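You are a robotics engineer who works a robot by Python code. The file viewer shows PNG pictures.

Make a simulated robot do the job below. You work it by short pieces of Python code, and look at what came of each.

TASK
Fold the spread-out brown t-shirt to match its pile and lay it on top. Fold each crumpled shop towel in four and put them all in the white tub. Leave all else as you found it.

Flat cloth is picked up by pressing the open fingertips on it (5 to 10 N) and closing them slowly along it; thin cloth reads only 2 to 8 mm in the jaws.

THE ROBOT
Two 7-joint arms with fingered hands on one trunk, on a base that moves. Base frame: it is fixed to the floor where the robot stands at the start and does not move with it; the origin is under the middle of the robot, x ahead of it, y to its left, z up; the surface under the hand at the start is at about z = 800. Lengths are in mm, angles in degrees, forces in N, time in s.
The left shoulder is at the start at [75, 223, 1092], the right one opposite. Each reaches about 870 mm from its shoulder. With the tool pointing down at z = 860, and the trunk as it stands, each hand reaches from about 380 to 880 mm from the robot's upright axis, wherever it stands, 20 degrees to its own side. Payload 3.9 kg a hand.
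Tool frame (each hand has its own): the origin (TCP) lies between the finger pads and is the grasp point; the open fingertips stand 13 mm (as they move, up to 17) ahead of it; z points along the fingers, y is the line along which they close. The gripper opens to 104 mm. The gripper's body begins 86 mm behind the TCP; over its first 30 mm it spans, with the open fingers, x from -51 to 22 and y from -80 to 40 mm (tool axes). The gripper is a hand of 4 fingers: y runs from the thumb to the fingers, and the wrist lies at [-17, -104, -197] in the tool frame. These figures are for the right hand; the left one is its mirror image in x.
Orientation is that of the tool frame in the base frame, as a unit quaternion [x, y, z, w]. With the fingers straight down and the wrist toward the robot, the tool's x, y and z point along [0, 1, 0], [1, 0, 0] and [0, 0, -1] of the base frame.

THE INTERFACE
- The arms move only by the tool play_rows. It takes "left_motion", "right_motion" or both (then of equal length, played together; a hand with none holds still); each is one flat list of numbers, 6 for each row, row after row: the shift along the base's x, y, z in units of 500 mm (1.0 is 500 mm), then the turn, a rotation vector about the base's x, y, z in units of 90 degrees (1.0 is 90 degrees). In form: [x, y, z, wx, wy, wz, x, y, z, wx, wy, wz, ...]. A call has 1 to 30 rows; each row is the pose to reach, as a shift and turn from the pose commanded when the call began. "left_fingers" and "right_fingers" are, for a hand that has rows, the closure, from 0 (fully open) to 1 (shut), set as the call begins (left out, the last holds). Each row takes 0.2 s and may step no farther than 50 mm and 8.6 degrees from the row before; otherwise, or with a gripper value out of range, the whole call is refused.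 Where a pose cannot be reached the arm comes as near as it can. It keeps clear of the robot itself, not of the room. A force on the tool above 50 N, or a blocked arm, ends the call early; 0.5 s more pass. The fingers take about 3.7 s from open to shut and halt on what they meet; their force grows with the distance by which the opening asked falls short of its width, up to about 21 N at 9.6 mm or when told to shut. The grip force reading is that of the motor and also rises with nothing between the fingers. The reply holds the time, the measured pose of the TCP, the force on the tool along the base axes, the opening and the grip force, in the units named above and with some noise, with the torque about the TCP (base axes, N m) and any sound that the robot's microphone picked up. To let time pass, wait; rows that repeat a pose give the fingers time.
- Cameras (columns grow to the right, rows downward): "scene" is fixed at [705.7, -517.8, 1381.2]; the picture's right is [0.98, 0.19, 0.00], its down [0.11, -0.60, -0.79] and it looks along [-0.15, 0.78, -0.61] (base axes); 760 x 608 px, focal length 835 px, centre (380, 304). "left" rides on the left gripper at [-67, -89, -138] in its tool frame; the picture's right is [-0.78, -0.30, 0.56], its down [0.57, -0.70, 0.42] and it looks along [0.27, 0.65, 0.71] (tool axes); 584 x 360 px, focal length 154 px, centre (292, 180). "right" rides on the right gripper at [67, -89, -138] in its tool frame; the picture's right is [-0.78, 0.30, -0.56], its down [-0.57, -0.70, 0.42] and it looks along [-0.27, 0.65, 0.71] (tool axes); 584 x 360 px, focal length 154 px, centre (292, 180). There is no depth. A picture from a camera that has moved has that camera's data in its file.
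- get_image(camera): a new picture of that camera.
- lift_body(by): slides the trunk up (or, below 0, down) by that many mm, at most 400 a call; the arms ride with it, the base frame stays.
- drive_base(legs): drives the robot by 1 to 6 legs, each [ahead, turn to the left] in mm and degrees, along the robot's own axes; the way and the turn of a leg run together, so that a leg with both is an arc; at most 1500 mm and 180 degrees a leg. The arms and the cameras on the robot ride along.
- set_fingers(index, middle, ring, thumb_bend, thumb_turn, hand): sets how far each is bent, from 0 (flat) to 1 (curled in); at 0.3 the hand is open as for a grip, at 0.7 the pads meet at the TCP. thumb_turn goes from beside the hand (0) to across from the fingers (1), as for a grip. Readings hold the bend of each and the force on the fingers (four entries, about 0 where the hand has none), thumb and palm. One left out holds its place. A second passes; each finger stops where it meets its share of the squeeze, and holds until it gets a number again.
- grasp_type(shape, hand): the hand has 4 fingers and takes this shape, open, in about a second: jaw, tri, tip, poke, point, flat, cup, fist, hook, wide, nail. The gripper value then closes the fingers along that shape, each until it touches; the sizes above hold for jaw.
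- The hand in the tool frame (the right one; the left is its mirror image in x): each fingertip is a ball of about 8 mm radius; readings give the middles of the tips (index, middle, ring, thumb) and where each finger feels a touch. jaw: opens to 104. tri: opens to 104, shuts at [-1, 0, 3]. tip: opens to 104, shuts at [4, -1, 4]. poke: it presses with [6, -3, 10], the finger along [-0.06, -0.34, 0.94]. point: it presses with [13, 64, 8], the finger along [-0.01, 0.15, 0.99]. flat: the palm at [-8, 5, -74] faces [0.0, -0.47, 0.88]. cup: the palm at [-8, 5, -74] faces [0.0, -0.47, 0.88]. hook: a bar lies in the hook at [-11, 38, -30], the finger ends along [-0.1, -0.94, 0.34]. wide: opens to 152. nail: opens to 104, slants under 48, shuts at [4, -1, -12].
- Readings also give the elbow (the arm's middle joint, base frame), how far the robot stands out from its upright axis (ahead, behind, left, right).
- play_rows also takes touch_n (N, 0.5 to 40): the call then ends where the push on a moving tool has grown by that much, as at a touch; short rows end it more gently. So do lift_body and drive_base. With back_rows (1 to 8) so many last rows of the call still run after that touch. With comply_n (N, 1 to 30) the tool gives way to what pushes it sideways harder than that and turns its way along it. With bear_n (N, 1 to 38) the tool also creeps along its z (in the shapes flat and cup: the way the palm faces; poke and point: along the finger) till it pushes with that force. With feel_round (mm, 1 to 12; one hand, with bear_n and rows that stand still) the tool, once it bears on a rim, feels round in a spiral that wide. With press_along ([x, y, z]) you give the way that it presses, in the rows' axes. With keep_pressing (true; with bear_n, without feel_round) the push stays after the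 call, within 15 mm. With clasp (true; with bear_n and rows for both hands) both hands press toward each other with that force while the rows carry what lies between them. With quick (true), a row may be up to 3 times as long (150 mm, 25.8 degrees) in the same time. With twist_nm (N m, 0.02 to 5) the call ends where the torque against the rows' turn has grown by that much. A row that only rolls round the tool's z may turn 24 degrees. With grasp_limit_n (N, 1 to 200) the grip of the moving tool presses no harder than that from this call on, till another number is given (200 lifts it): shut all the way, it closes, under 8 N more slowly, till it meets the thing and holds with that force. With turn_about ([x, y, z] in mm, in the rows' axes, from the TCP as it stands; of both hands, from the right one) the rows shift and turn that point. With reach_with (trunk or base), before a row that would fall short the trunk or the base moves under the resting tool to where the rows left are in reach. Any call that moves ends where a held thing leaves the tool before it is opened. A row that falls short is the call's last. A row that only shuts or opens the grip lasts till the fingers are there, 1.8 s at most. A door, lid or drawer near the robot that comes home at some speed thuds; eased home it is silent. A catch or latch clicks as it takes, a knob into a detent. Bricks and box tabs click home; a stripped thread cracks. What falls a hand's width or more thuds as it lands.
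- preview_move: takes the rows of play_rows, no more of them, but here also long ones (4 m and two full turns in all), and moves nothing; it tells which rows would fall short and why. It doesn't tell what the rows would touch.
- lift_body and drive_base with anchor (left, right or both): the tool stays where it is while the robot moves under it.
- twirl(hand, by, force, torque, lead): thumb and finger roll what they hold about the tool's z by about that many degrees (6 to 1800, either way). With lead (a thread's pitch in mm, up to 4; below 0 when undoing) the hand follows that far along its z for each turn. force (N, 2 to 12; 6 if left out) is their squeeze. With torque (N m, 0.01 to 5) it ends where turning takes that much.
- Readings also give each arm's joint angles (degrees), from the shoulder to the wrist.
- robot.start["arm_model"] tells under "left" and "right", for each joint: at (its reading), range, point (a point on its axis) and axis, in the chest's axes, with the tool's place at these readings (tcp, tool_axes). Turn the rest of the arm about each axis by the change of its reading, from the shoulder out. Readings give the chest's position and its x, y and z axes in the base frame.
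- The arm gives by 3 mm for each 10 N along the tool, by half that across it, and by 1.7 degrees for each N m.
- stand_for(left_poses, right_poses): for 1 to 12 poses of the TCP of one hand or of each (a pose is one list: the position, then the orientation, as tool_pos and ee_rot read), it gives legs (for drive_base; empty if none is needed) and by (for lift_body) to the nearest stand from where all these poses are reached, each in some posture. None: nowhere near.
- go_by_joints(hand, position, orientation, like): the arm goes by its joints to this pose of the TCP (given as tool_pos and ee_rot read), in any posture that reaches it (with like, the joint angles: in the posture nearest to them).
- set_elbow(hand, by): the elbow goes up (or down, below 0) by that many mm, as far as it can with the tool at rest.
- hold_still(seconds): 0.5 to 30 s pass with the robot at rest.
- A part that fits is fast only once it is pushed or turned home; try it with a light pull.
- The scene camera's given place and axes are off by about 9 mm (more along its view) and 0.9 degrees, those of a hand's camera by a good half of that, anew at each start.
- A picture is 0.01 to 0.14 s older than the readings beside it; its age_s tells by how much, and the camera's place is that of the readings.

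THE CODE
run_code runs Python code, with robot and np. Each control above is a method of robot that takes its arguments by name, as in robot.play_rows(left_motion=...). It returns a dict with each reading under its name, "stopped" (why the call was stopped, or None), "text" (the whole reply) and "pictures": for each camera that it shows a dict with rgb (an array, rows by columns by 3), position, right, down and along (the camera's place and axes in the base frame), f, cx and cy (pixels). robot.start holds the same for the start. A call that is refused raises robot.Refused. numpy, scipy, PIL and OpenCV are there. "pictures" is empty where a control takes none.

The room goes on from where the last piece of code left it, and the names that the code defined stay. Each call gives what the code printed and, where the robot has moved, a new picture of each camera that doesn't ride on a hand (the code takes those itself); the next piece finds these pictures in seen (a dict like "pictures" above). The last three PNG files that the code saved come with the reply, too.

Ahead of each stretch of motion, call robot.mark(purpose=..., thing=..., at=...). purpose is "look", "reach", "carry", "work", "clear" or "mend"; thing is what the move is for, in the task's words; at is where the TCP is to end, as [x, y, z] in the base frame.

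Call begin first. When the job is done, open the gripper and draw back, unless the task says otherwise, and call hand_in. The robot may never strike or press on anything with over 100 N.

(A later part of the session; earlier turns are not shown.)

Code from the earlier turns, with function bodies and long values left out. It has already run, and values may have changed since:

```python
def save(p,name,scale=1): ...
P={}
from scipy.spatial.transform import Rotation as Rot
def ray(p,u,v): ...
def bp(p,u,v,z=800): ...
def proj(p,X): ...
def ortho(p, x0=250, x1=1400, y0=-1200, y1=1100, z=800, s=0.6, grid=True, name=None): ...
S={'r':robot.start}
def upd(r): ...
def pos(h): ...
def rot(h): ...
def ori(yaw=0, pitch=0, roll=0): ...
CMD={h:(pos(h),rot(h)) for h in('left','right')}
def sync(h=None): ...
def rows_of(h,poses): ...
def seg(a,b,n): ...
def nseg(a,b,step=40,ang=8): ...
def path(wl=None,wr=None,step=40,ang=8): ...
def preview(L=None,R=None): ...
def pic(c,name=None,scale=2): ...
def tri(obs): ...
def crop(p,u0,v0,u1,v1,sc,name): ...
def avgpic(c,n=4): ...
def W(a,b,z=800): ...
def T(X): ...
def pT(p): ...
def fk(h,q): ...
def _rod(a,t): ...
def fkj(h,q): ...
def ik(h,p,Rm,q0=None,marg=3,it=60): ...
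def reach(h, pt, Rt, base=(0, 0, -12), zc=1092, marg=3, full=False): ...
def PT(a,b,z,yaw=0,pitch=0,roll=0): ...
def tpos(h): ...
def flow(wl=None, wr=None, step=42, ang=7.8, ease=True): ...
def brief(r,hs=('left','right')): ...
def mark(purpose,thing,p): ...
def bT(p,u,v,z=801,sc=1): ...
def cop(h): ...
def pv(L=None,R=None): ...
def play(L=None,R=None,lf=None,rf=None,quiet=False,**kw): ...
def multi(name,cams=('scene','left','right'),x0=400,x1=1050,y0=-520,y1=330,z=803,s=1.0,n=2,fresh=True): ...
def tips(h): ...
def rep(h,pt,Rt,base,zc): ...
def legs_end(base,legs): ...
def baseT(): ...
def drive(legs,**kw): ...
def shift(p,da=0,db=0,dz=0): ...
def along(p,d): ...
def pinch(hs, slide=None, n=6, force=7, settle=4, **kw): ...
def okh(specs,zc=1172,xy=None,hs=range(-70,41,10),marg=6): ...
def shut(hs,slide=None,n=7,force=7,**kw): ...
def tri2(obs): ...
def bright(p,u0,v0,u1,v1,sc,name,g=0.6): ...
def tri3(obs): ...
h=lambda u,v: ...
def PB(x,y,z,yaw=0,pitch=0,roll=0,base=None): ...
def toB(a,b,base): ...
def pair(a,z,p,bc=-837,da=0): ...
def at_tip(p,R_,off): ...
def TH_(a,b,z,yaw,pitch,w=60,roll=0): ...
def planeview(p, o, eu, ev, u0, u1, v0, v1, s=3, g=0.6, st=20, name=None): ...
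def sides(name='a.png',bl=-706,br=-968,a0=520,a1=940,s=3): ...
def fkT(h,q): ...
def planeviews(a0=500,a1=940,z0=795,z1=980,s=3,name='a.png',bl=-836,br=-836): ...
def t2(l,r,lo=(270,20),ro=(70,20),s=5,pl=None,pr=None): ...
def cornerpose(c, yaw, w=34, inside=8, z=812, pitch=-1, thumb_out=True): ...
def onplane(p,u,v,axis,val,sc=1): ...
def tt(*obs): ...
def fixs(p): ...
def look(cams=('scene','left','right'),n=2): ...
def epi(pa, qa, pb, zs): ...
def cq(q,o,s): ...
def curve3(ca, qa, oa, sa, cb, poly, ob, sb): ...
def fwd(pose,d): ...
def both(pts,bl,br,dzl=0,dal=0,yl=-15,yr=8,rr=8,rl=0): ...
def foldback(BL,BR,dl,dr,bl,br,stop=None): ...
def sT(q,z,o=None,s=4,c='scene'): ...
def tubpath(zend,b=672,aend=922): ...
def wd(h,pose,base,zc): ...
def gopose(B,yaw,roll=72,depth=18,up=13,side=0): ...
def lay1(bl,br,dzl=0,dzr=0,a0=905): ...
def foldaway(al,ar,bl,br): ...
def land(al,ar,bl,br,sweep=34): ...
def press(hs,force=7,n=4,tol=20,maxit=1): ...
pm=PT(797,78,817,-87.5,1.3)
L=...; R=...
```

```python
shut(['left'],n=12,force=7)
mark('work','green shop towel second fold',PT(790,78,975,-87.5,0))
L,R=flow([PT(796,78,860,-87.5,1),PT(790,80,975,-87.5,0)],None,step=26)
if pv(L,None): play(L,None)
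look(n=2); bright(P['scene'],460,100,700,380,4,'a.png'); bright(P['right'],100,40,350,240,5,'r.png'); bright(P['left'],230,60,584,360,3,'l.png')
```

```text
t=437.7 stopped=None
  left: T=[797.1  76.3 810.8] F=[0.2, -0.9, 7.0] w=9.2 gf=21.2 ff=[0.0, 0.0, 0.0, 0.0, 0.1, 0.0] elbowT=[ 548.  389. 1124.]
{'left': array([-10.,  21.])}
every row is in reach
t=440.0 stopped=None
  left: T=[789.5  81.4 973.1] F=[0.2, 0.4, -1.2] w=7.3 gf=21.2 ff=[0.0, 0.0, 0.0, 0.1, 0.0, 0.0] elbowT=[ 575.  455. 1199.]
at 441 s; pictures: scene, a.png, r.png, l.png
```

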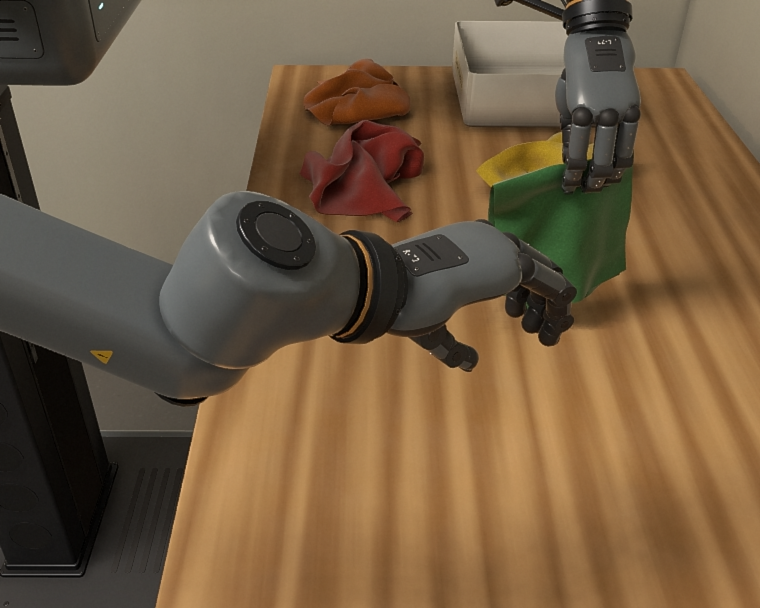

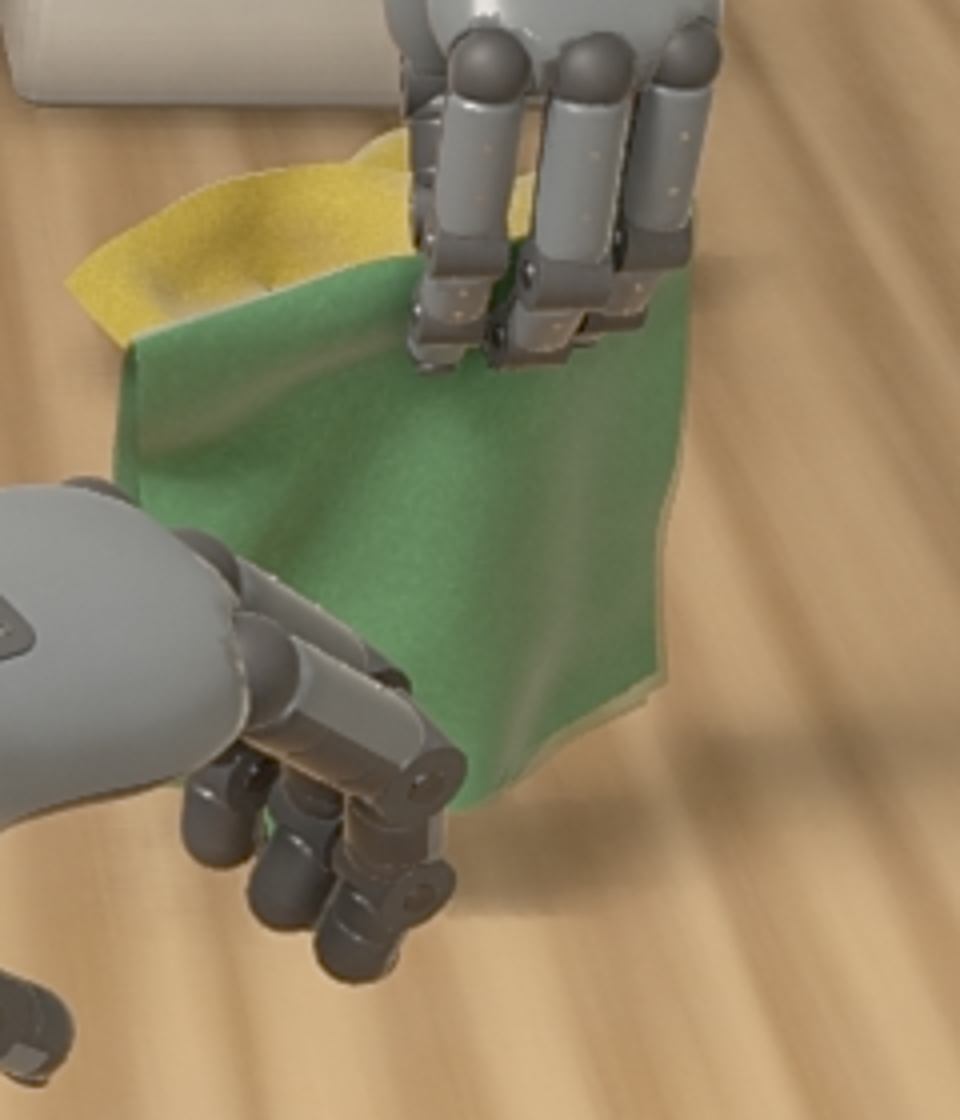

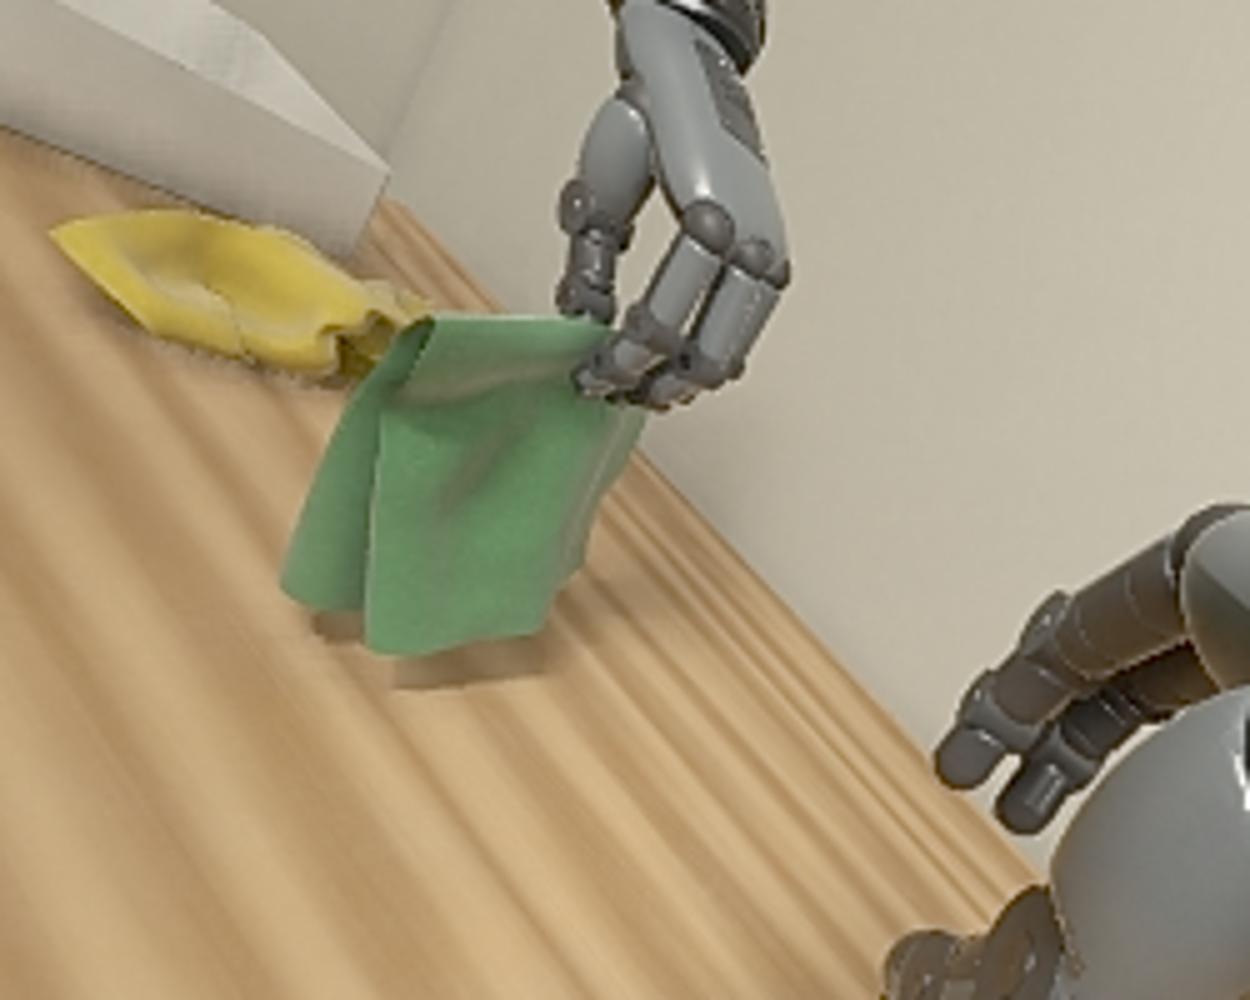

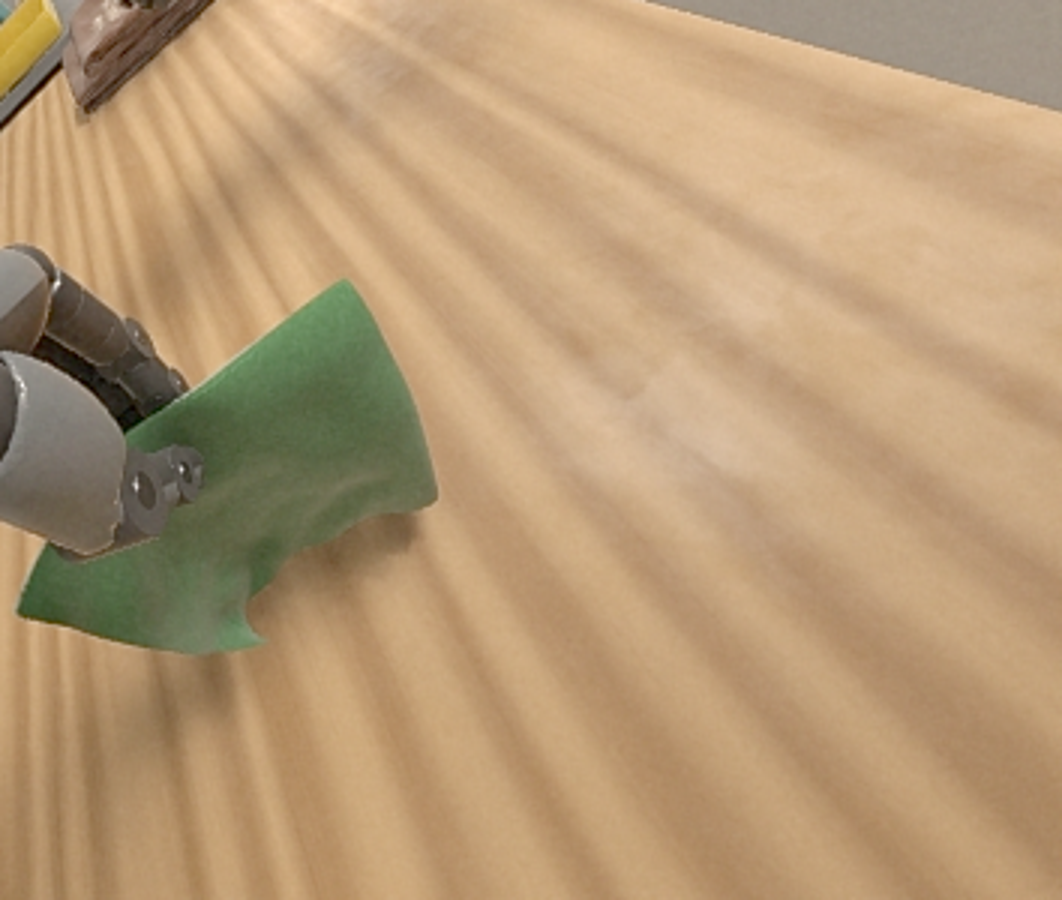

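```python
def tubpath(zend,b=686,aend=915):
    return [PT(705,b,992,0,8),PT(760,b,962,0,8),PT(825,b,920,0,8),PT(880,b,max(870,zend+28),0,6),PT(aend,b,zend+10,0,3)]
mark('carry','green shop towel',PT(915,686,835,0,3))
L,R=flow([PT(765,260,1035,-60,3),PT(712,520,1045,-15,8),PT(703,670,1030,0,8)],None,step=42)
if pv(L,None):
    play(L,None,quiet=True)
    L,R=flow(tubpath(825),None,step=26)
    if pv(L,None):
        play(L,None)
        look(n=2); bright(P['left'],220,140,500,360,4,'l.png'); ortho(pT(P['left']),x0=720,x1=1000,y0=540,y1=810,z=808,s=3,name='a.png')
```

```text
every row is in reach
every row is in reach
t=448.8 stopped=None
  left: T=[914.5 685.3 834.5] F=[0.1, -0.1, 0.0] w=7.1 gf=21.2 ff=[0.0, 0.0, 0.0, 0.0, 0.1, 0.0] elbowT=[ 489.  648. 1185.]
at 449 s; pictures: scene, l.png, a.png
```

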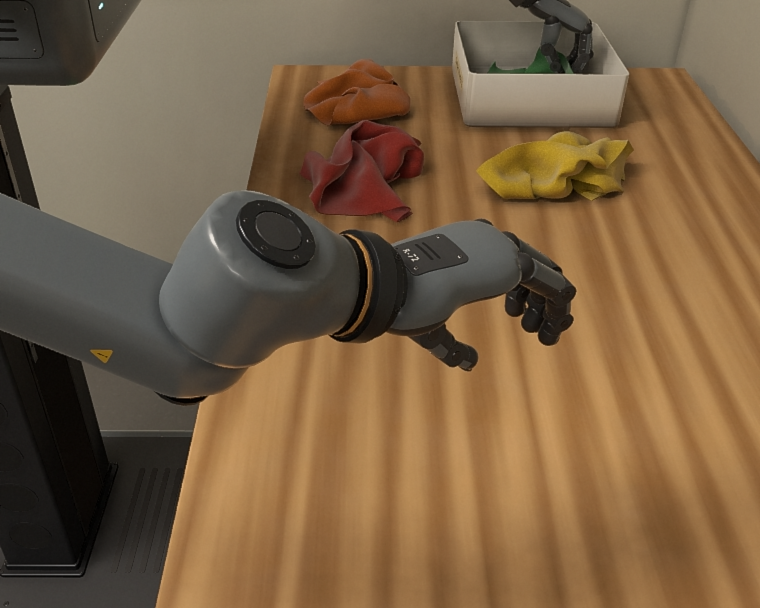

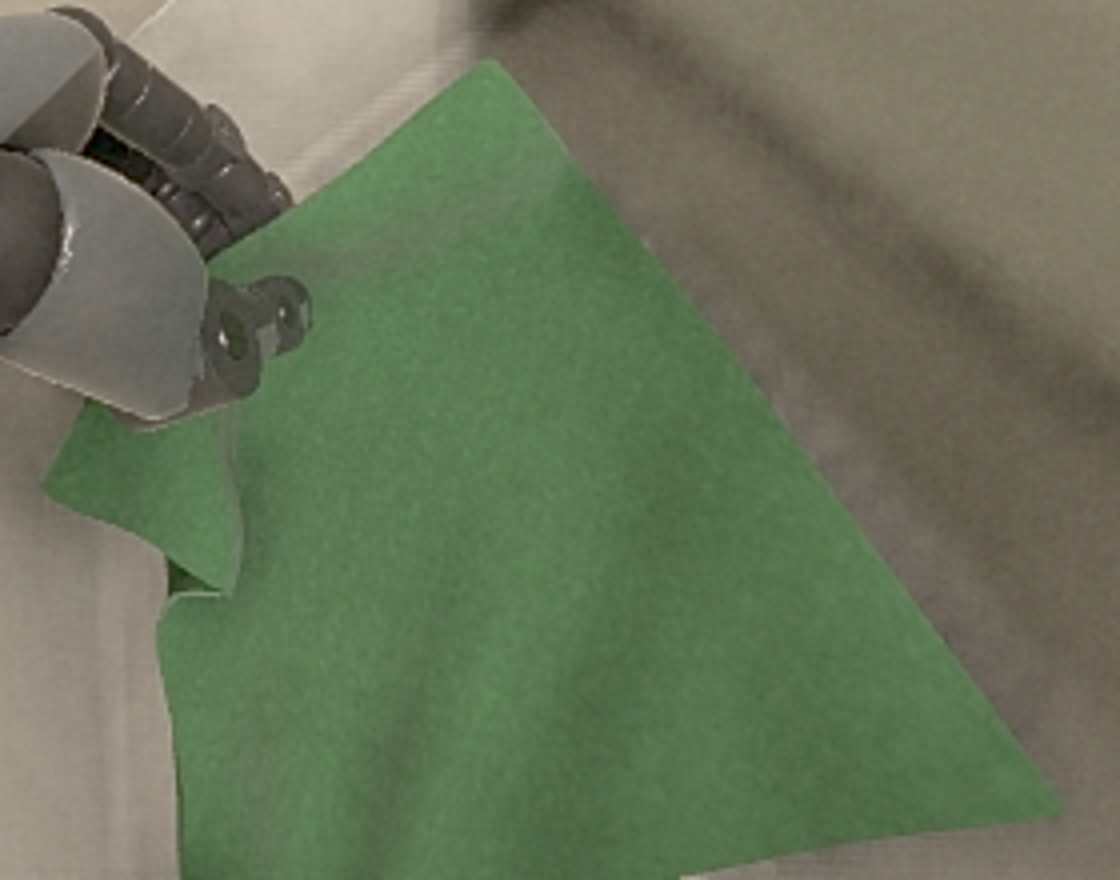

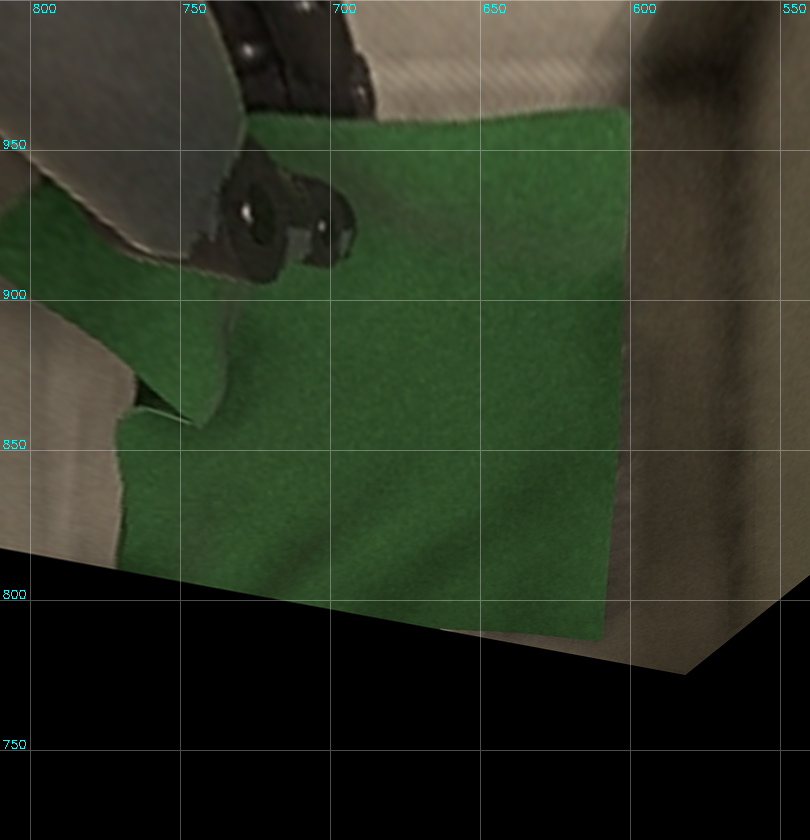

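```python
def tubrelease():
    p0=CMD['left']; a,b,z=T(p0[0])
    L=[PT(a,b,z-3,0,2),PT(a,b,z-4,0,1),PT(a+1,b,z-4,0,0)]+[PT(a+5,b,z,0,0),PT(a+11,b,z+7,0,0),PT(a+18,b,z+16,0,0),PT(a+24,b,z+30,0,2),PT(a+22,b,z+55,0,4)]
    L2=[PT(a+5,b,z+85,0,2),PT(a-25,b,z+110,0,-3),PT(a-45,b,z+120,0,-8)]
    mark('clear','shop towel',L2[-1])
    if pv(L+L2,None):
        r=play(L+L2,None,lf=0.76)
        return r
tubrelease()
look(n=2); bright(P['left'],220,100,500,360,4,'l.png'); ortho(pT(P['left']),x0=720,x1=1000,y0=540,y1=810,z=812,s=3,name='a.png')
```

```text
every row is in reach
t=451.6 stopped=None
  left: T=[870.  685.8 954.1] F=[0.2, -0.2, -0.6] w=25.4 gf=0.0 ff=[0.0, 0.0, 0.0, 0.0, 0.0, 0.0] elbowT=[ 456.  682. 1264.]
at 452 s; pictures: scene, l.png, a.png
```

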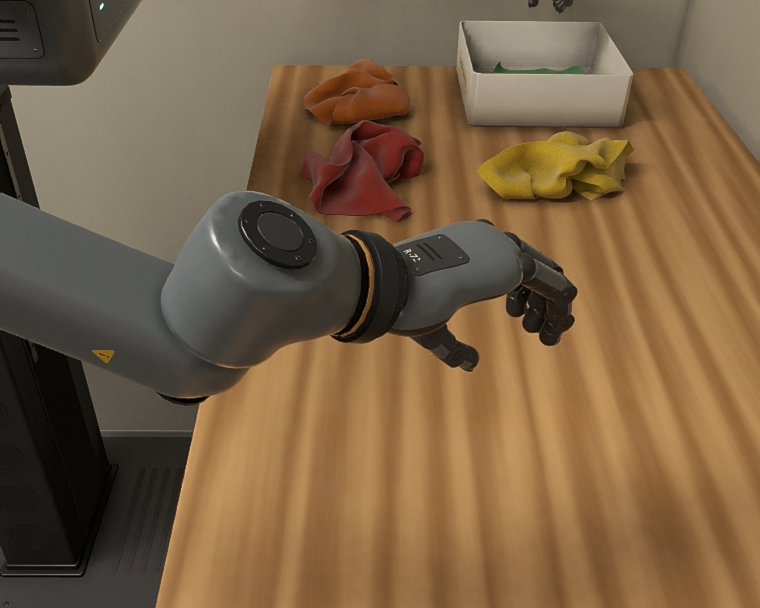

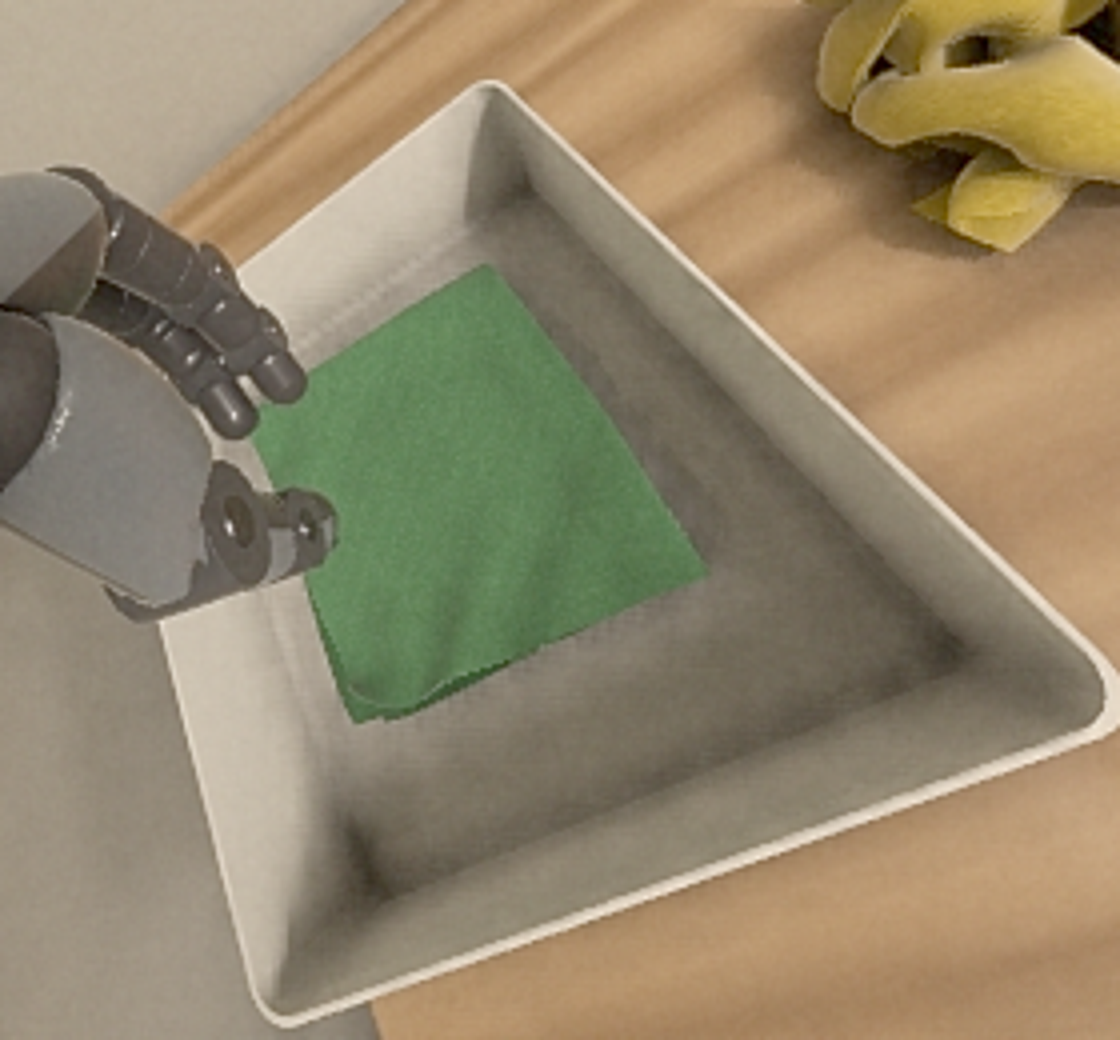

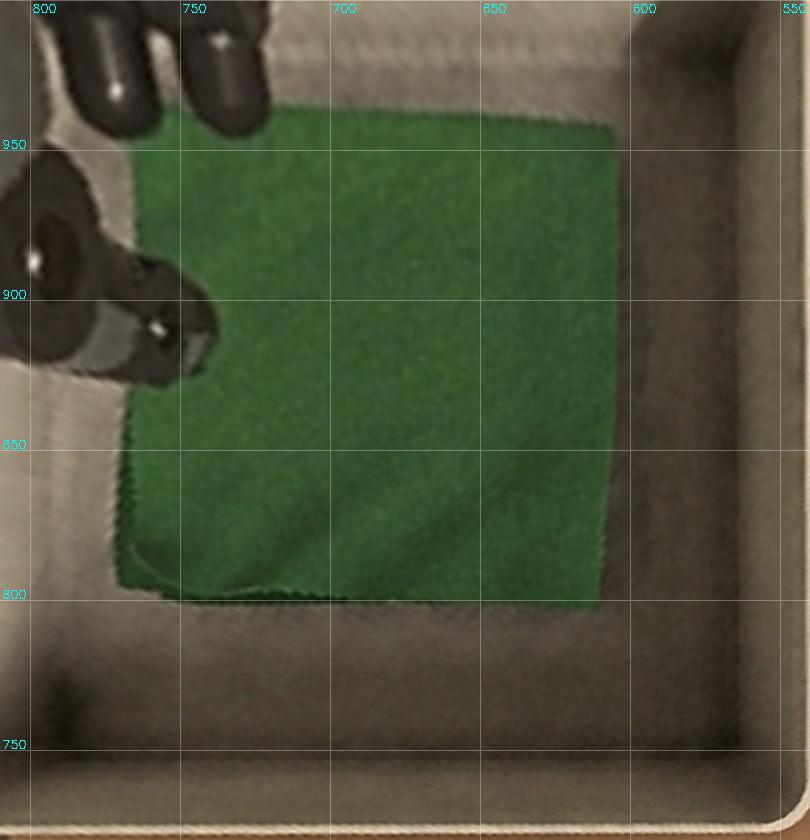

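```python
look(n=3)
save(P['scene'],'s.png',1.6)
bright(P['scene'],300,90,620,300,4,'s2.png',0.8)
save(P['left'],'l.png',2)
print(S['r']['text'][:1500])
```

```text
clock: 451.6
left_tool_pos: [708.4, 851.7, 954.1]
left_ee_rot: [0.629, 0.774, -0.054, -0.041]
left_ft_force: [0.2, -0.2, -0.6]
left_wrist_torque: [0.01, 0.0, 0.0]
left_gripper_width: 25.4
left_grip_force: 0.0
left_shape: jaw
left_bend: [0.6, 0.6, 0.6, 0.61, 1.0]
left_finger forces: [0.0, 0.0, 0.0, 0.0, 0.0, 0.0]
left_fingertips: [[-8.4, 20.9, 4.4], [11.3, 21.2, 3.4], [31.6, 20.7, 0.2], [-0.4, -21.1, 3.3]]
left_joint angles: [74.7, 76.7, -91.1, 75.5, 95.3, -41.7, 16.4]
left_elbow: [304.0, 762.1, 1264.0]
right_tool_pos: [696.9, -56.0, 1000.0]
right_ee_rot: [0.41, 0.88, 0.219, 0.099]
right_ft_force: [-1.0, -1.0, 0.1]
right_wrist_torque: [0.08, -0.03, 0.06]
right_gripper_width: 35.0
right_grip_force: 0.0
right_shape: jaw
right_bend: [0.56, 0.56, 0.56, 0.56, 1.0]
right_finger forces: [0.0, 0.1, 0.0, 0.0, 0.0, 0.0]
right_fingertips: [[8.9, 26.1, 4.4], [-11.1, 25.8, 3.7], [-31.6, 26.6, 0.5], [0.4, -26.3, 2.4]]
right_joint angles: [-56.6, 88.7, 22.6, 109.1, 4.5, 23.5, 69.5]
right_elbow: [246.1, -231.0, 1250.9]
left joints allow a turn about the tool's z of: [40.0, -100.0]
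trunk travel left (down, up): [-678.0, 262.0]
robot x, y, heading: [144.6, 268.0, 11.7]
stands out: [740.0, 240.0, 530.0, 580.0]
chest position: [144.3, 264.3, 1224.5]
chest axes: [[0.9798, 0.1999, -0.0004], [-0.1999, 0.9798, -0.0001], [0.0004, 0.0002, 1.0]]
at 452 s; pictures: s.png, s2.png, l.png
```

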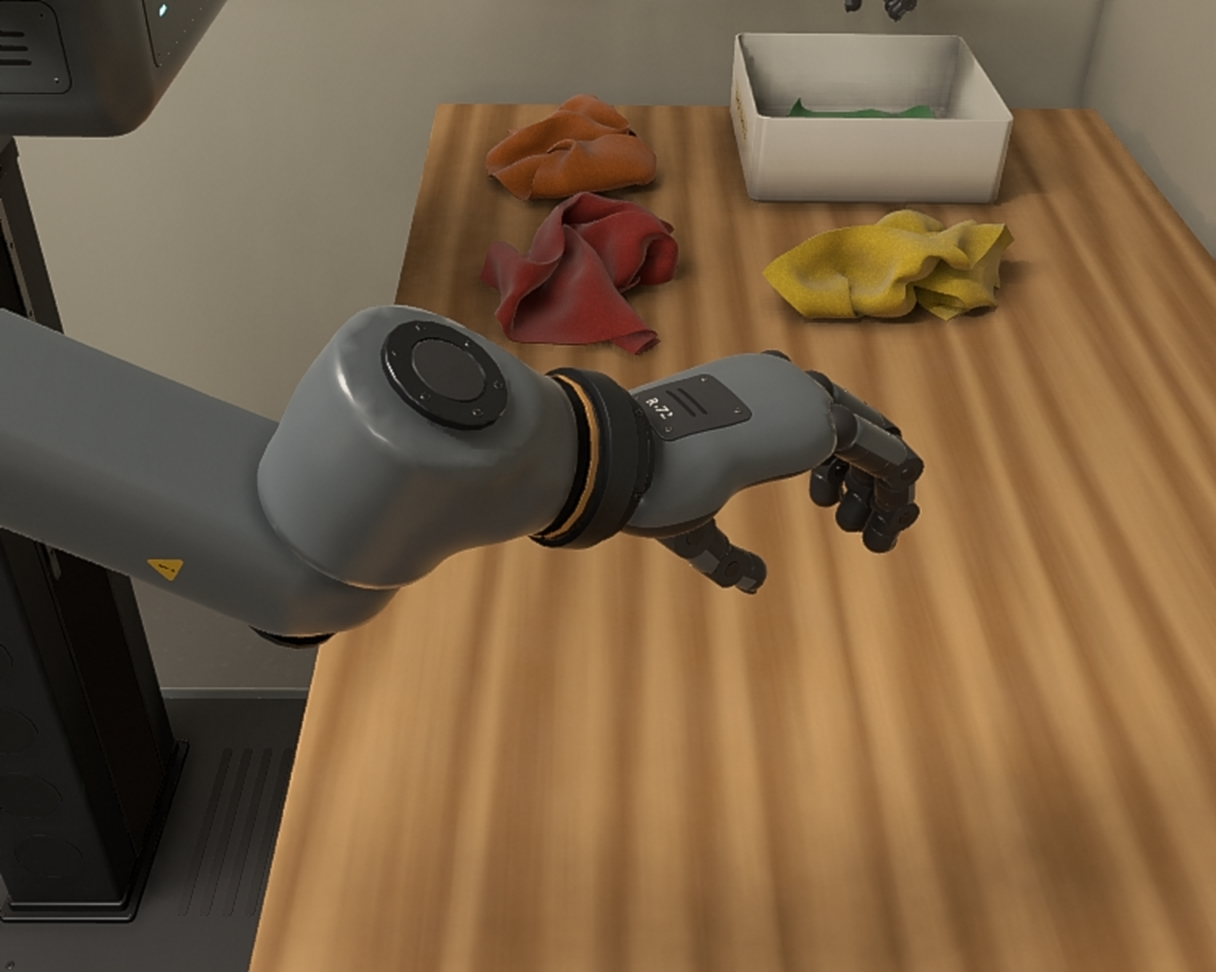

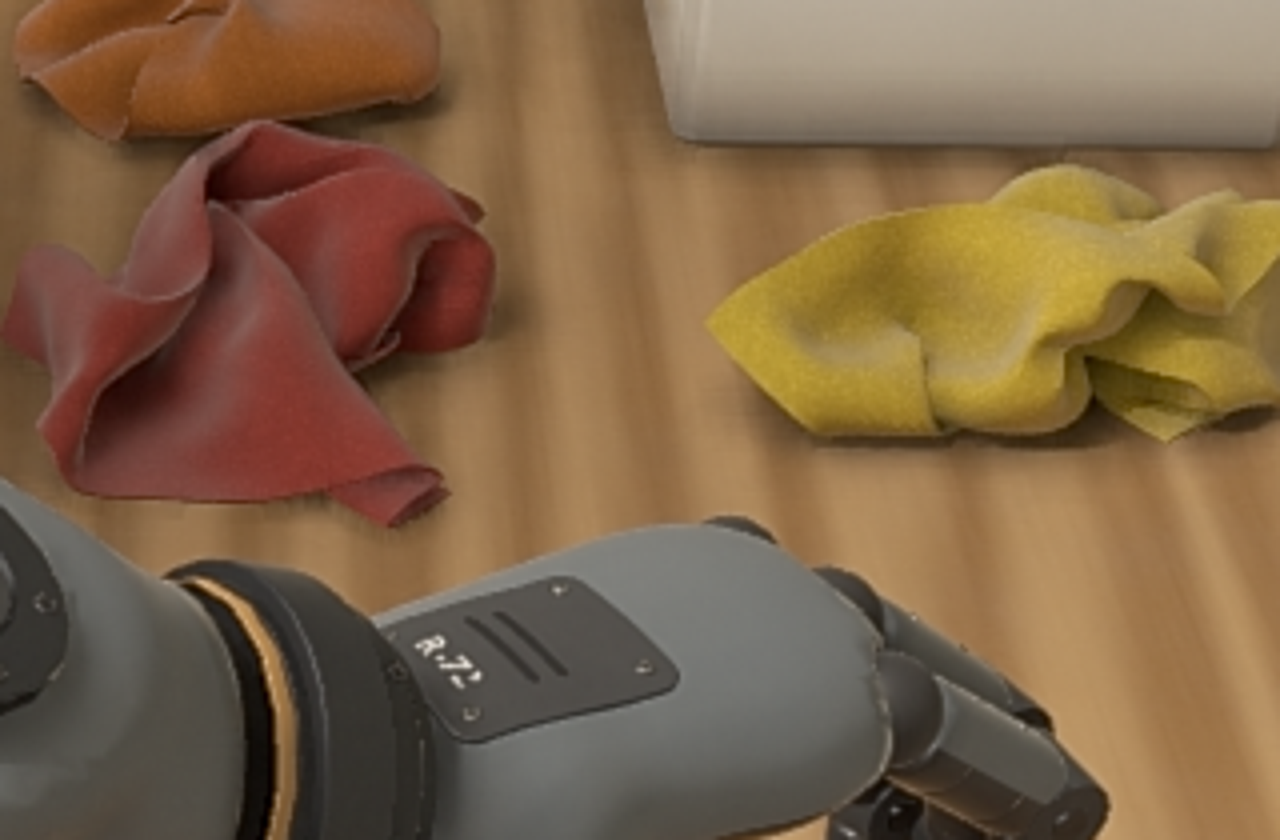

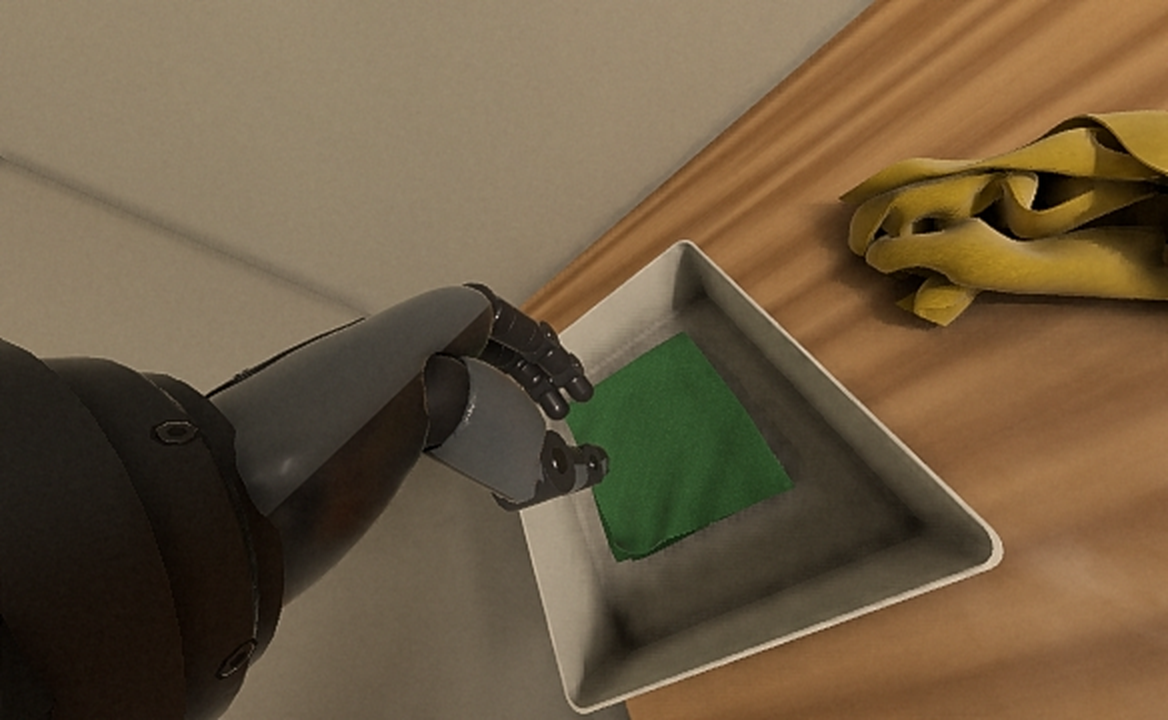

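```python
look(n=5)
bright(P['scene'],465,115,645,215,7,'s2.png',0.8)
save(P['right'],'r.png',2)
bright(P['left'],400,30,584,180,6,'l.png',0.7)
```

```text
at 452 s; pictures: s2.png, r.png, l.png
```

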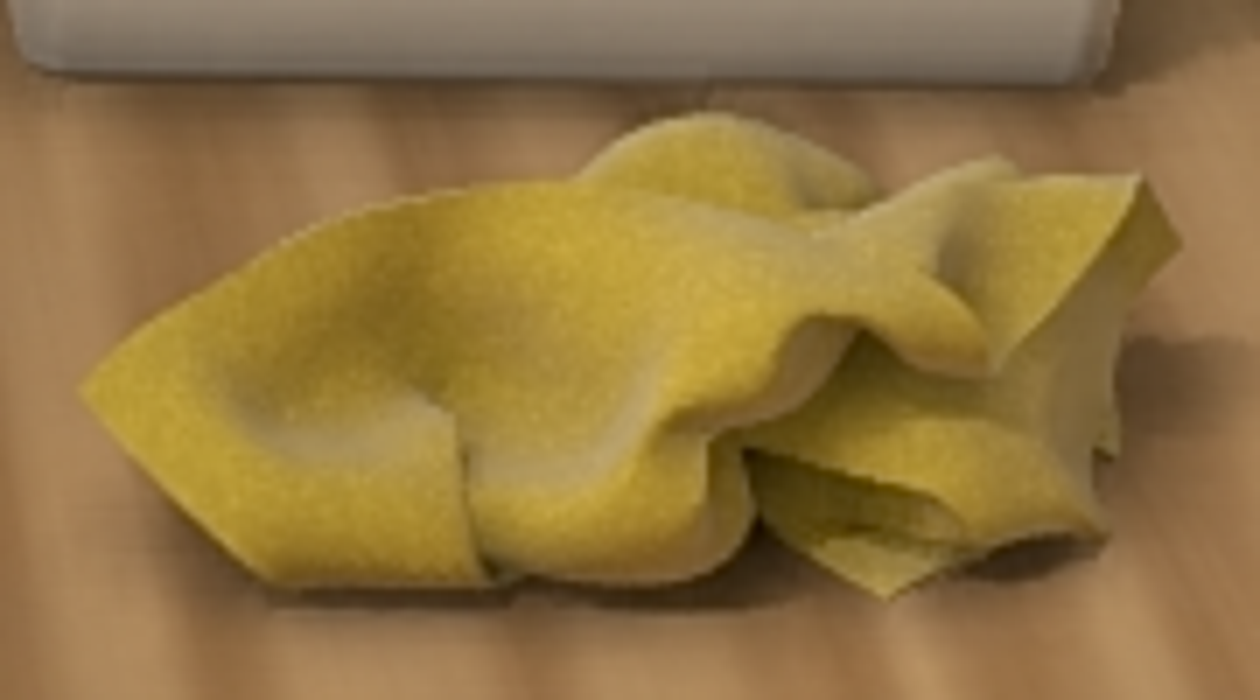

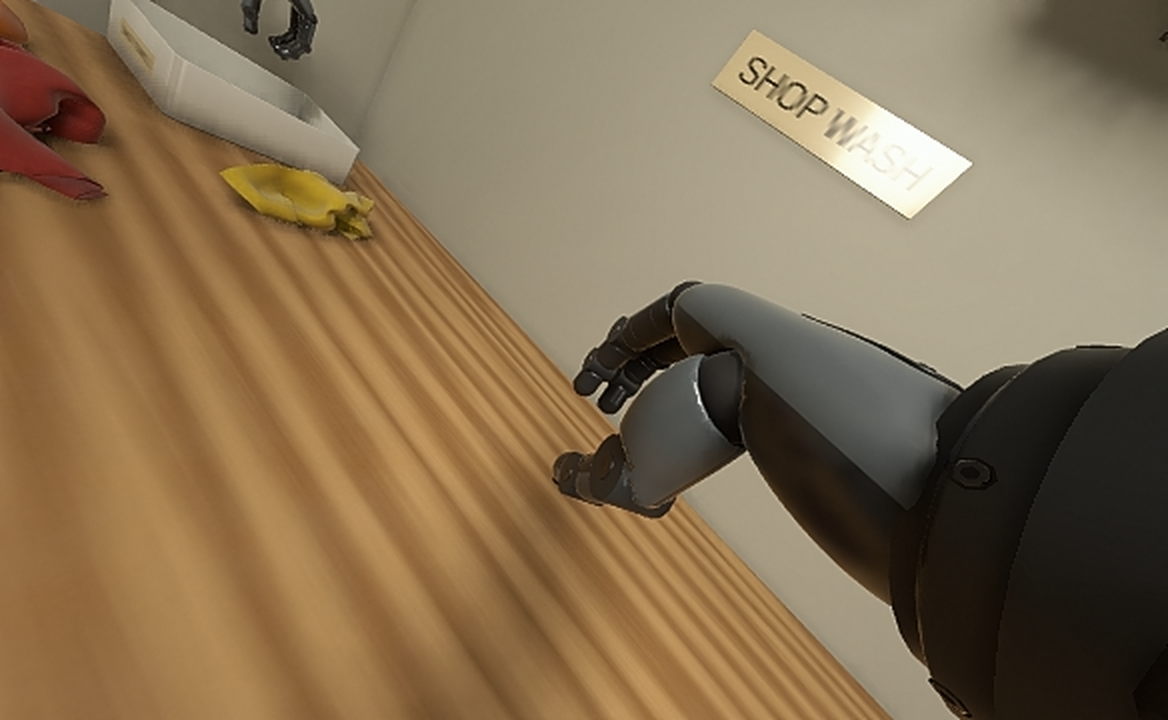

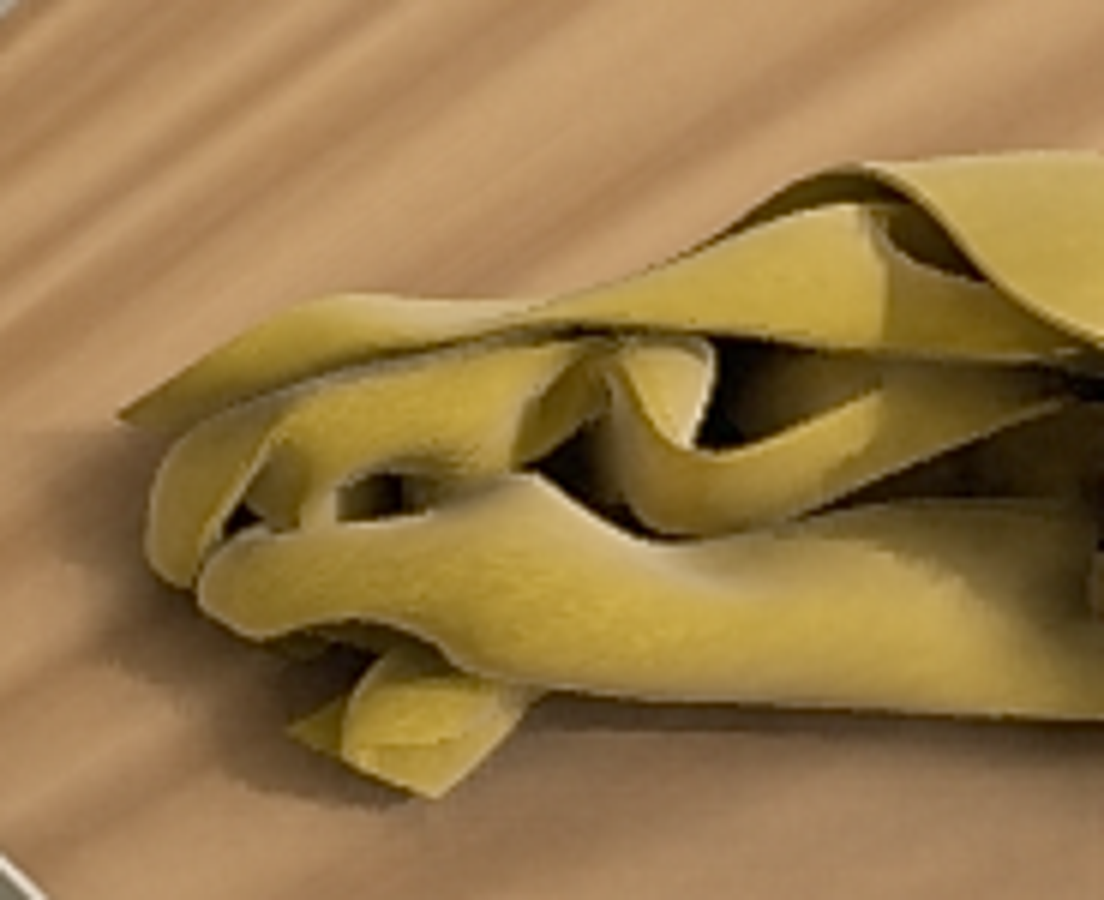

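```python
bright(P['right'],100,70,200,130,11,'r.png',0.8)
so=(465,115)
print(tt(('scene',(80,390),so,7),('right',(220,173),(0,0),2)))
for z in (801,815,830,845): print(z,sT((80,390),z,so,7),sT((265,585),z,so,7),sT((400,200),z,so,7),sT((885,597),z,so,7))
print(np.round(T(P['right']['position'])),np.round(T(P['left']['position'])))
```

```text
(array([725., 346., 832.]), [[0.1, 0.3], [-0.1, -0.2]])
801 [733. 404. 801.] [761. 326. 801.] [811. 487. 801.] [880. 319. 801.]
815 [729. 379. 815.] [756. 302. 815.] [805. 459. 815.] [873. 295. 815.]
830 [726. 351. 830.] [752. 277. 830.] [800. 430. 830.] [865. 270. 830.]
845 [722. 324. 845.] [747. 252. 845.] [794. 400. 845.] [857. 245. 845.]
[ 513. -208. 1079.] [ 800.  619. 1103.]
at 452 s; pictures: r.png
```

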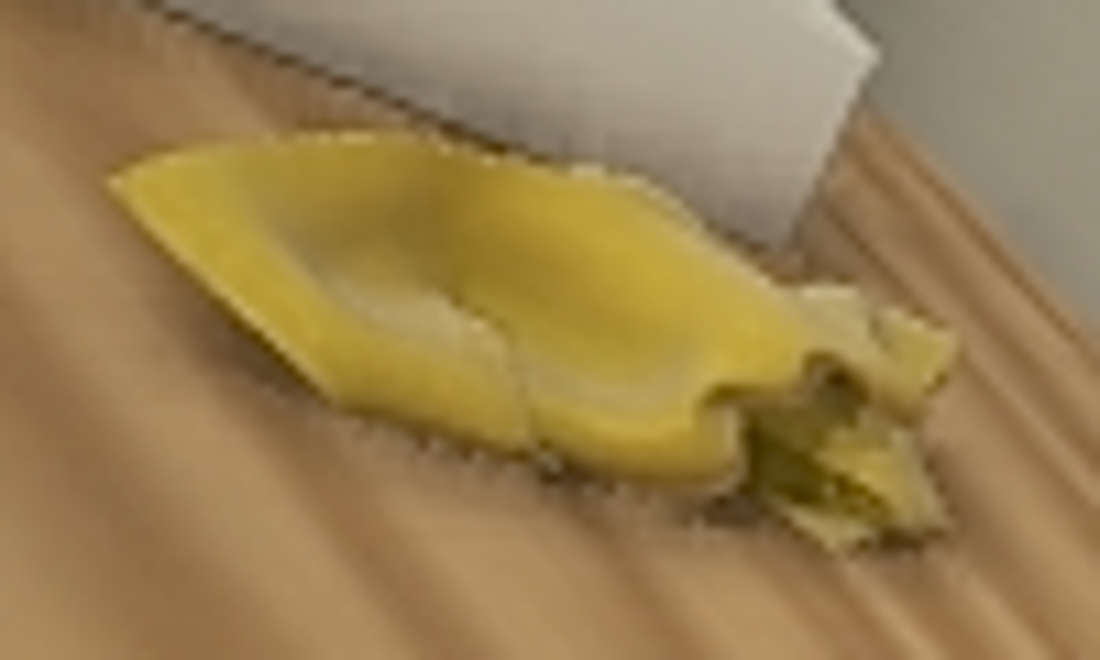

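```python
bright(P['scene'],292,110,436,230,8,'s2.png',0.65)
bright(P['scene'],295,50,420,135,9,'s3.png',0.75)
bright(P['right'],0,10,70,110,10,'r.png',0.65)
```

```text
at 452 s; pictures: s2.png, s3.png, r.png
```

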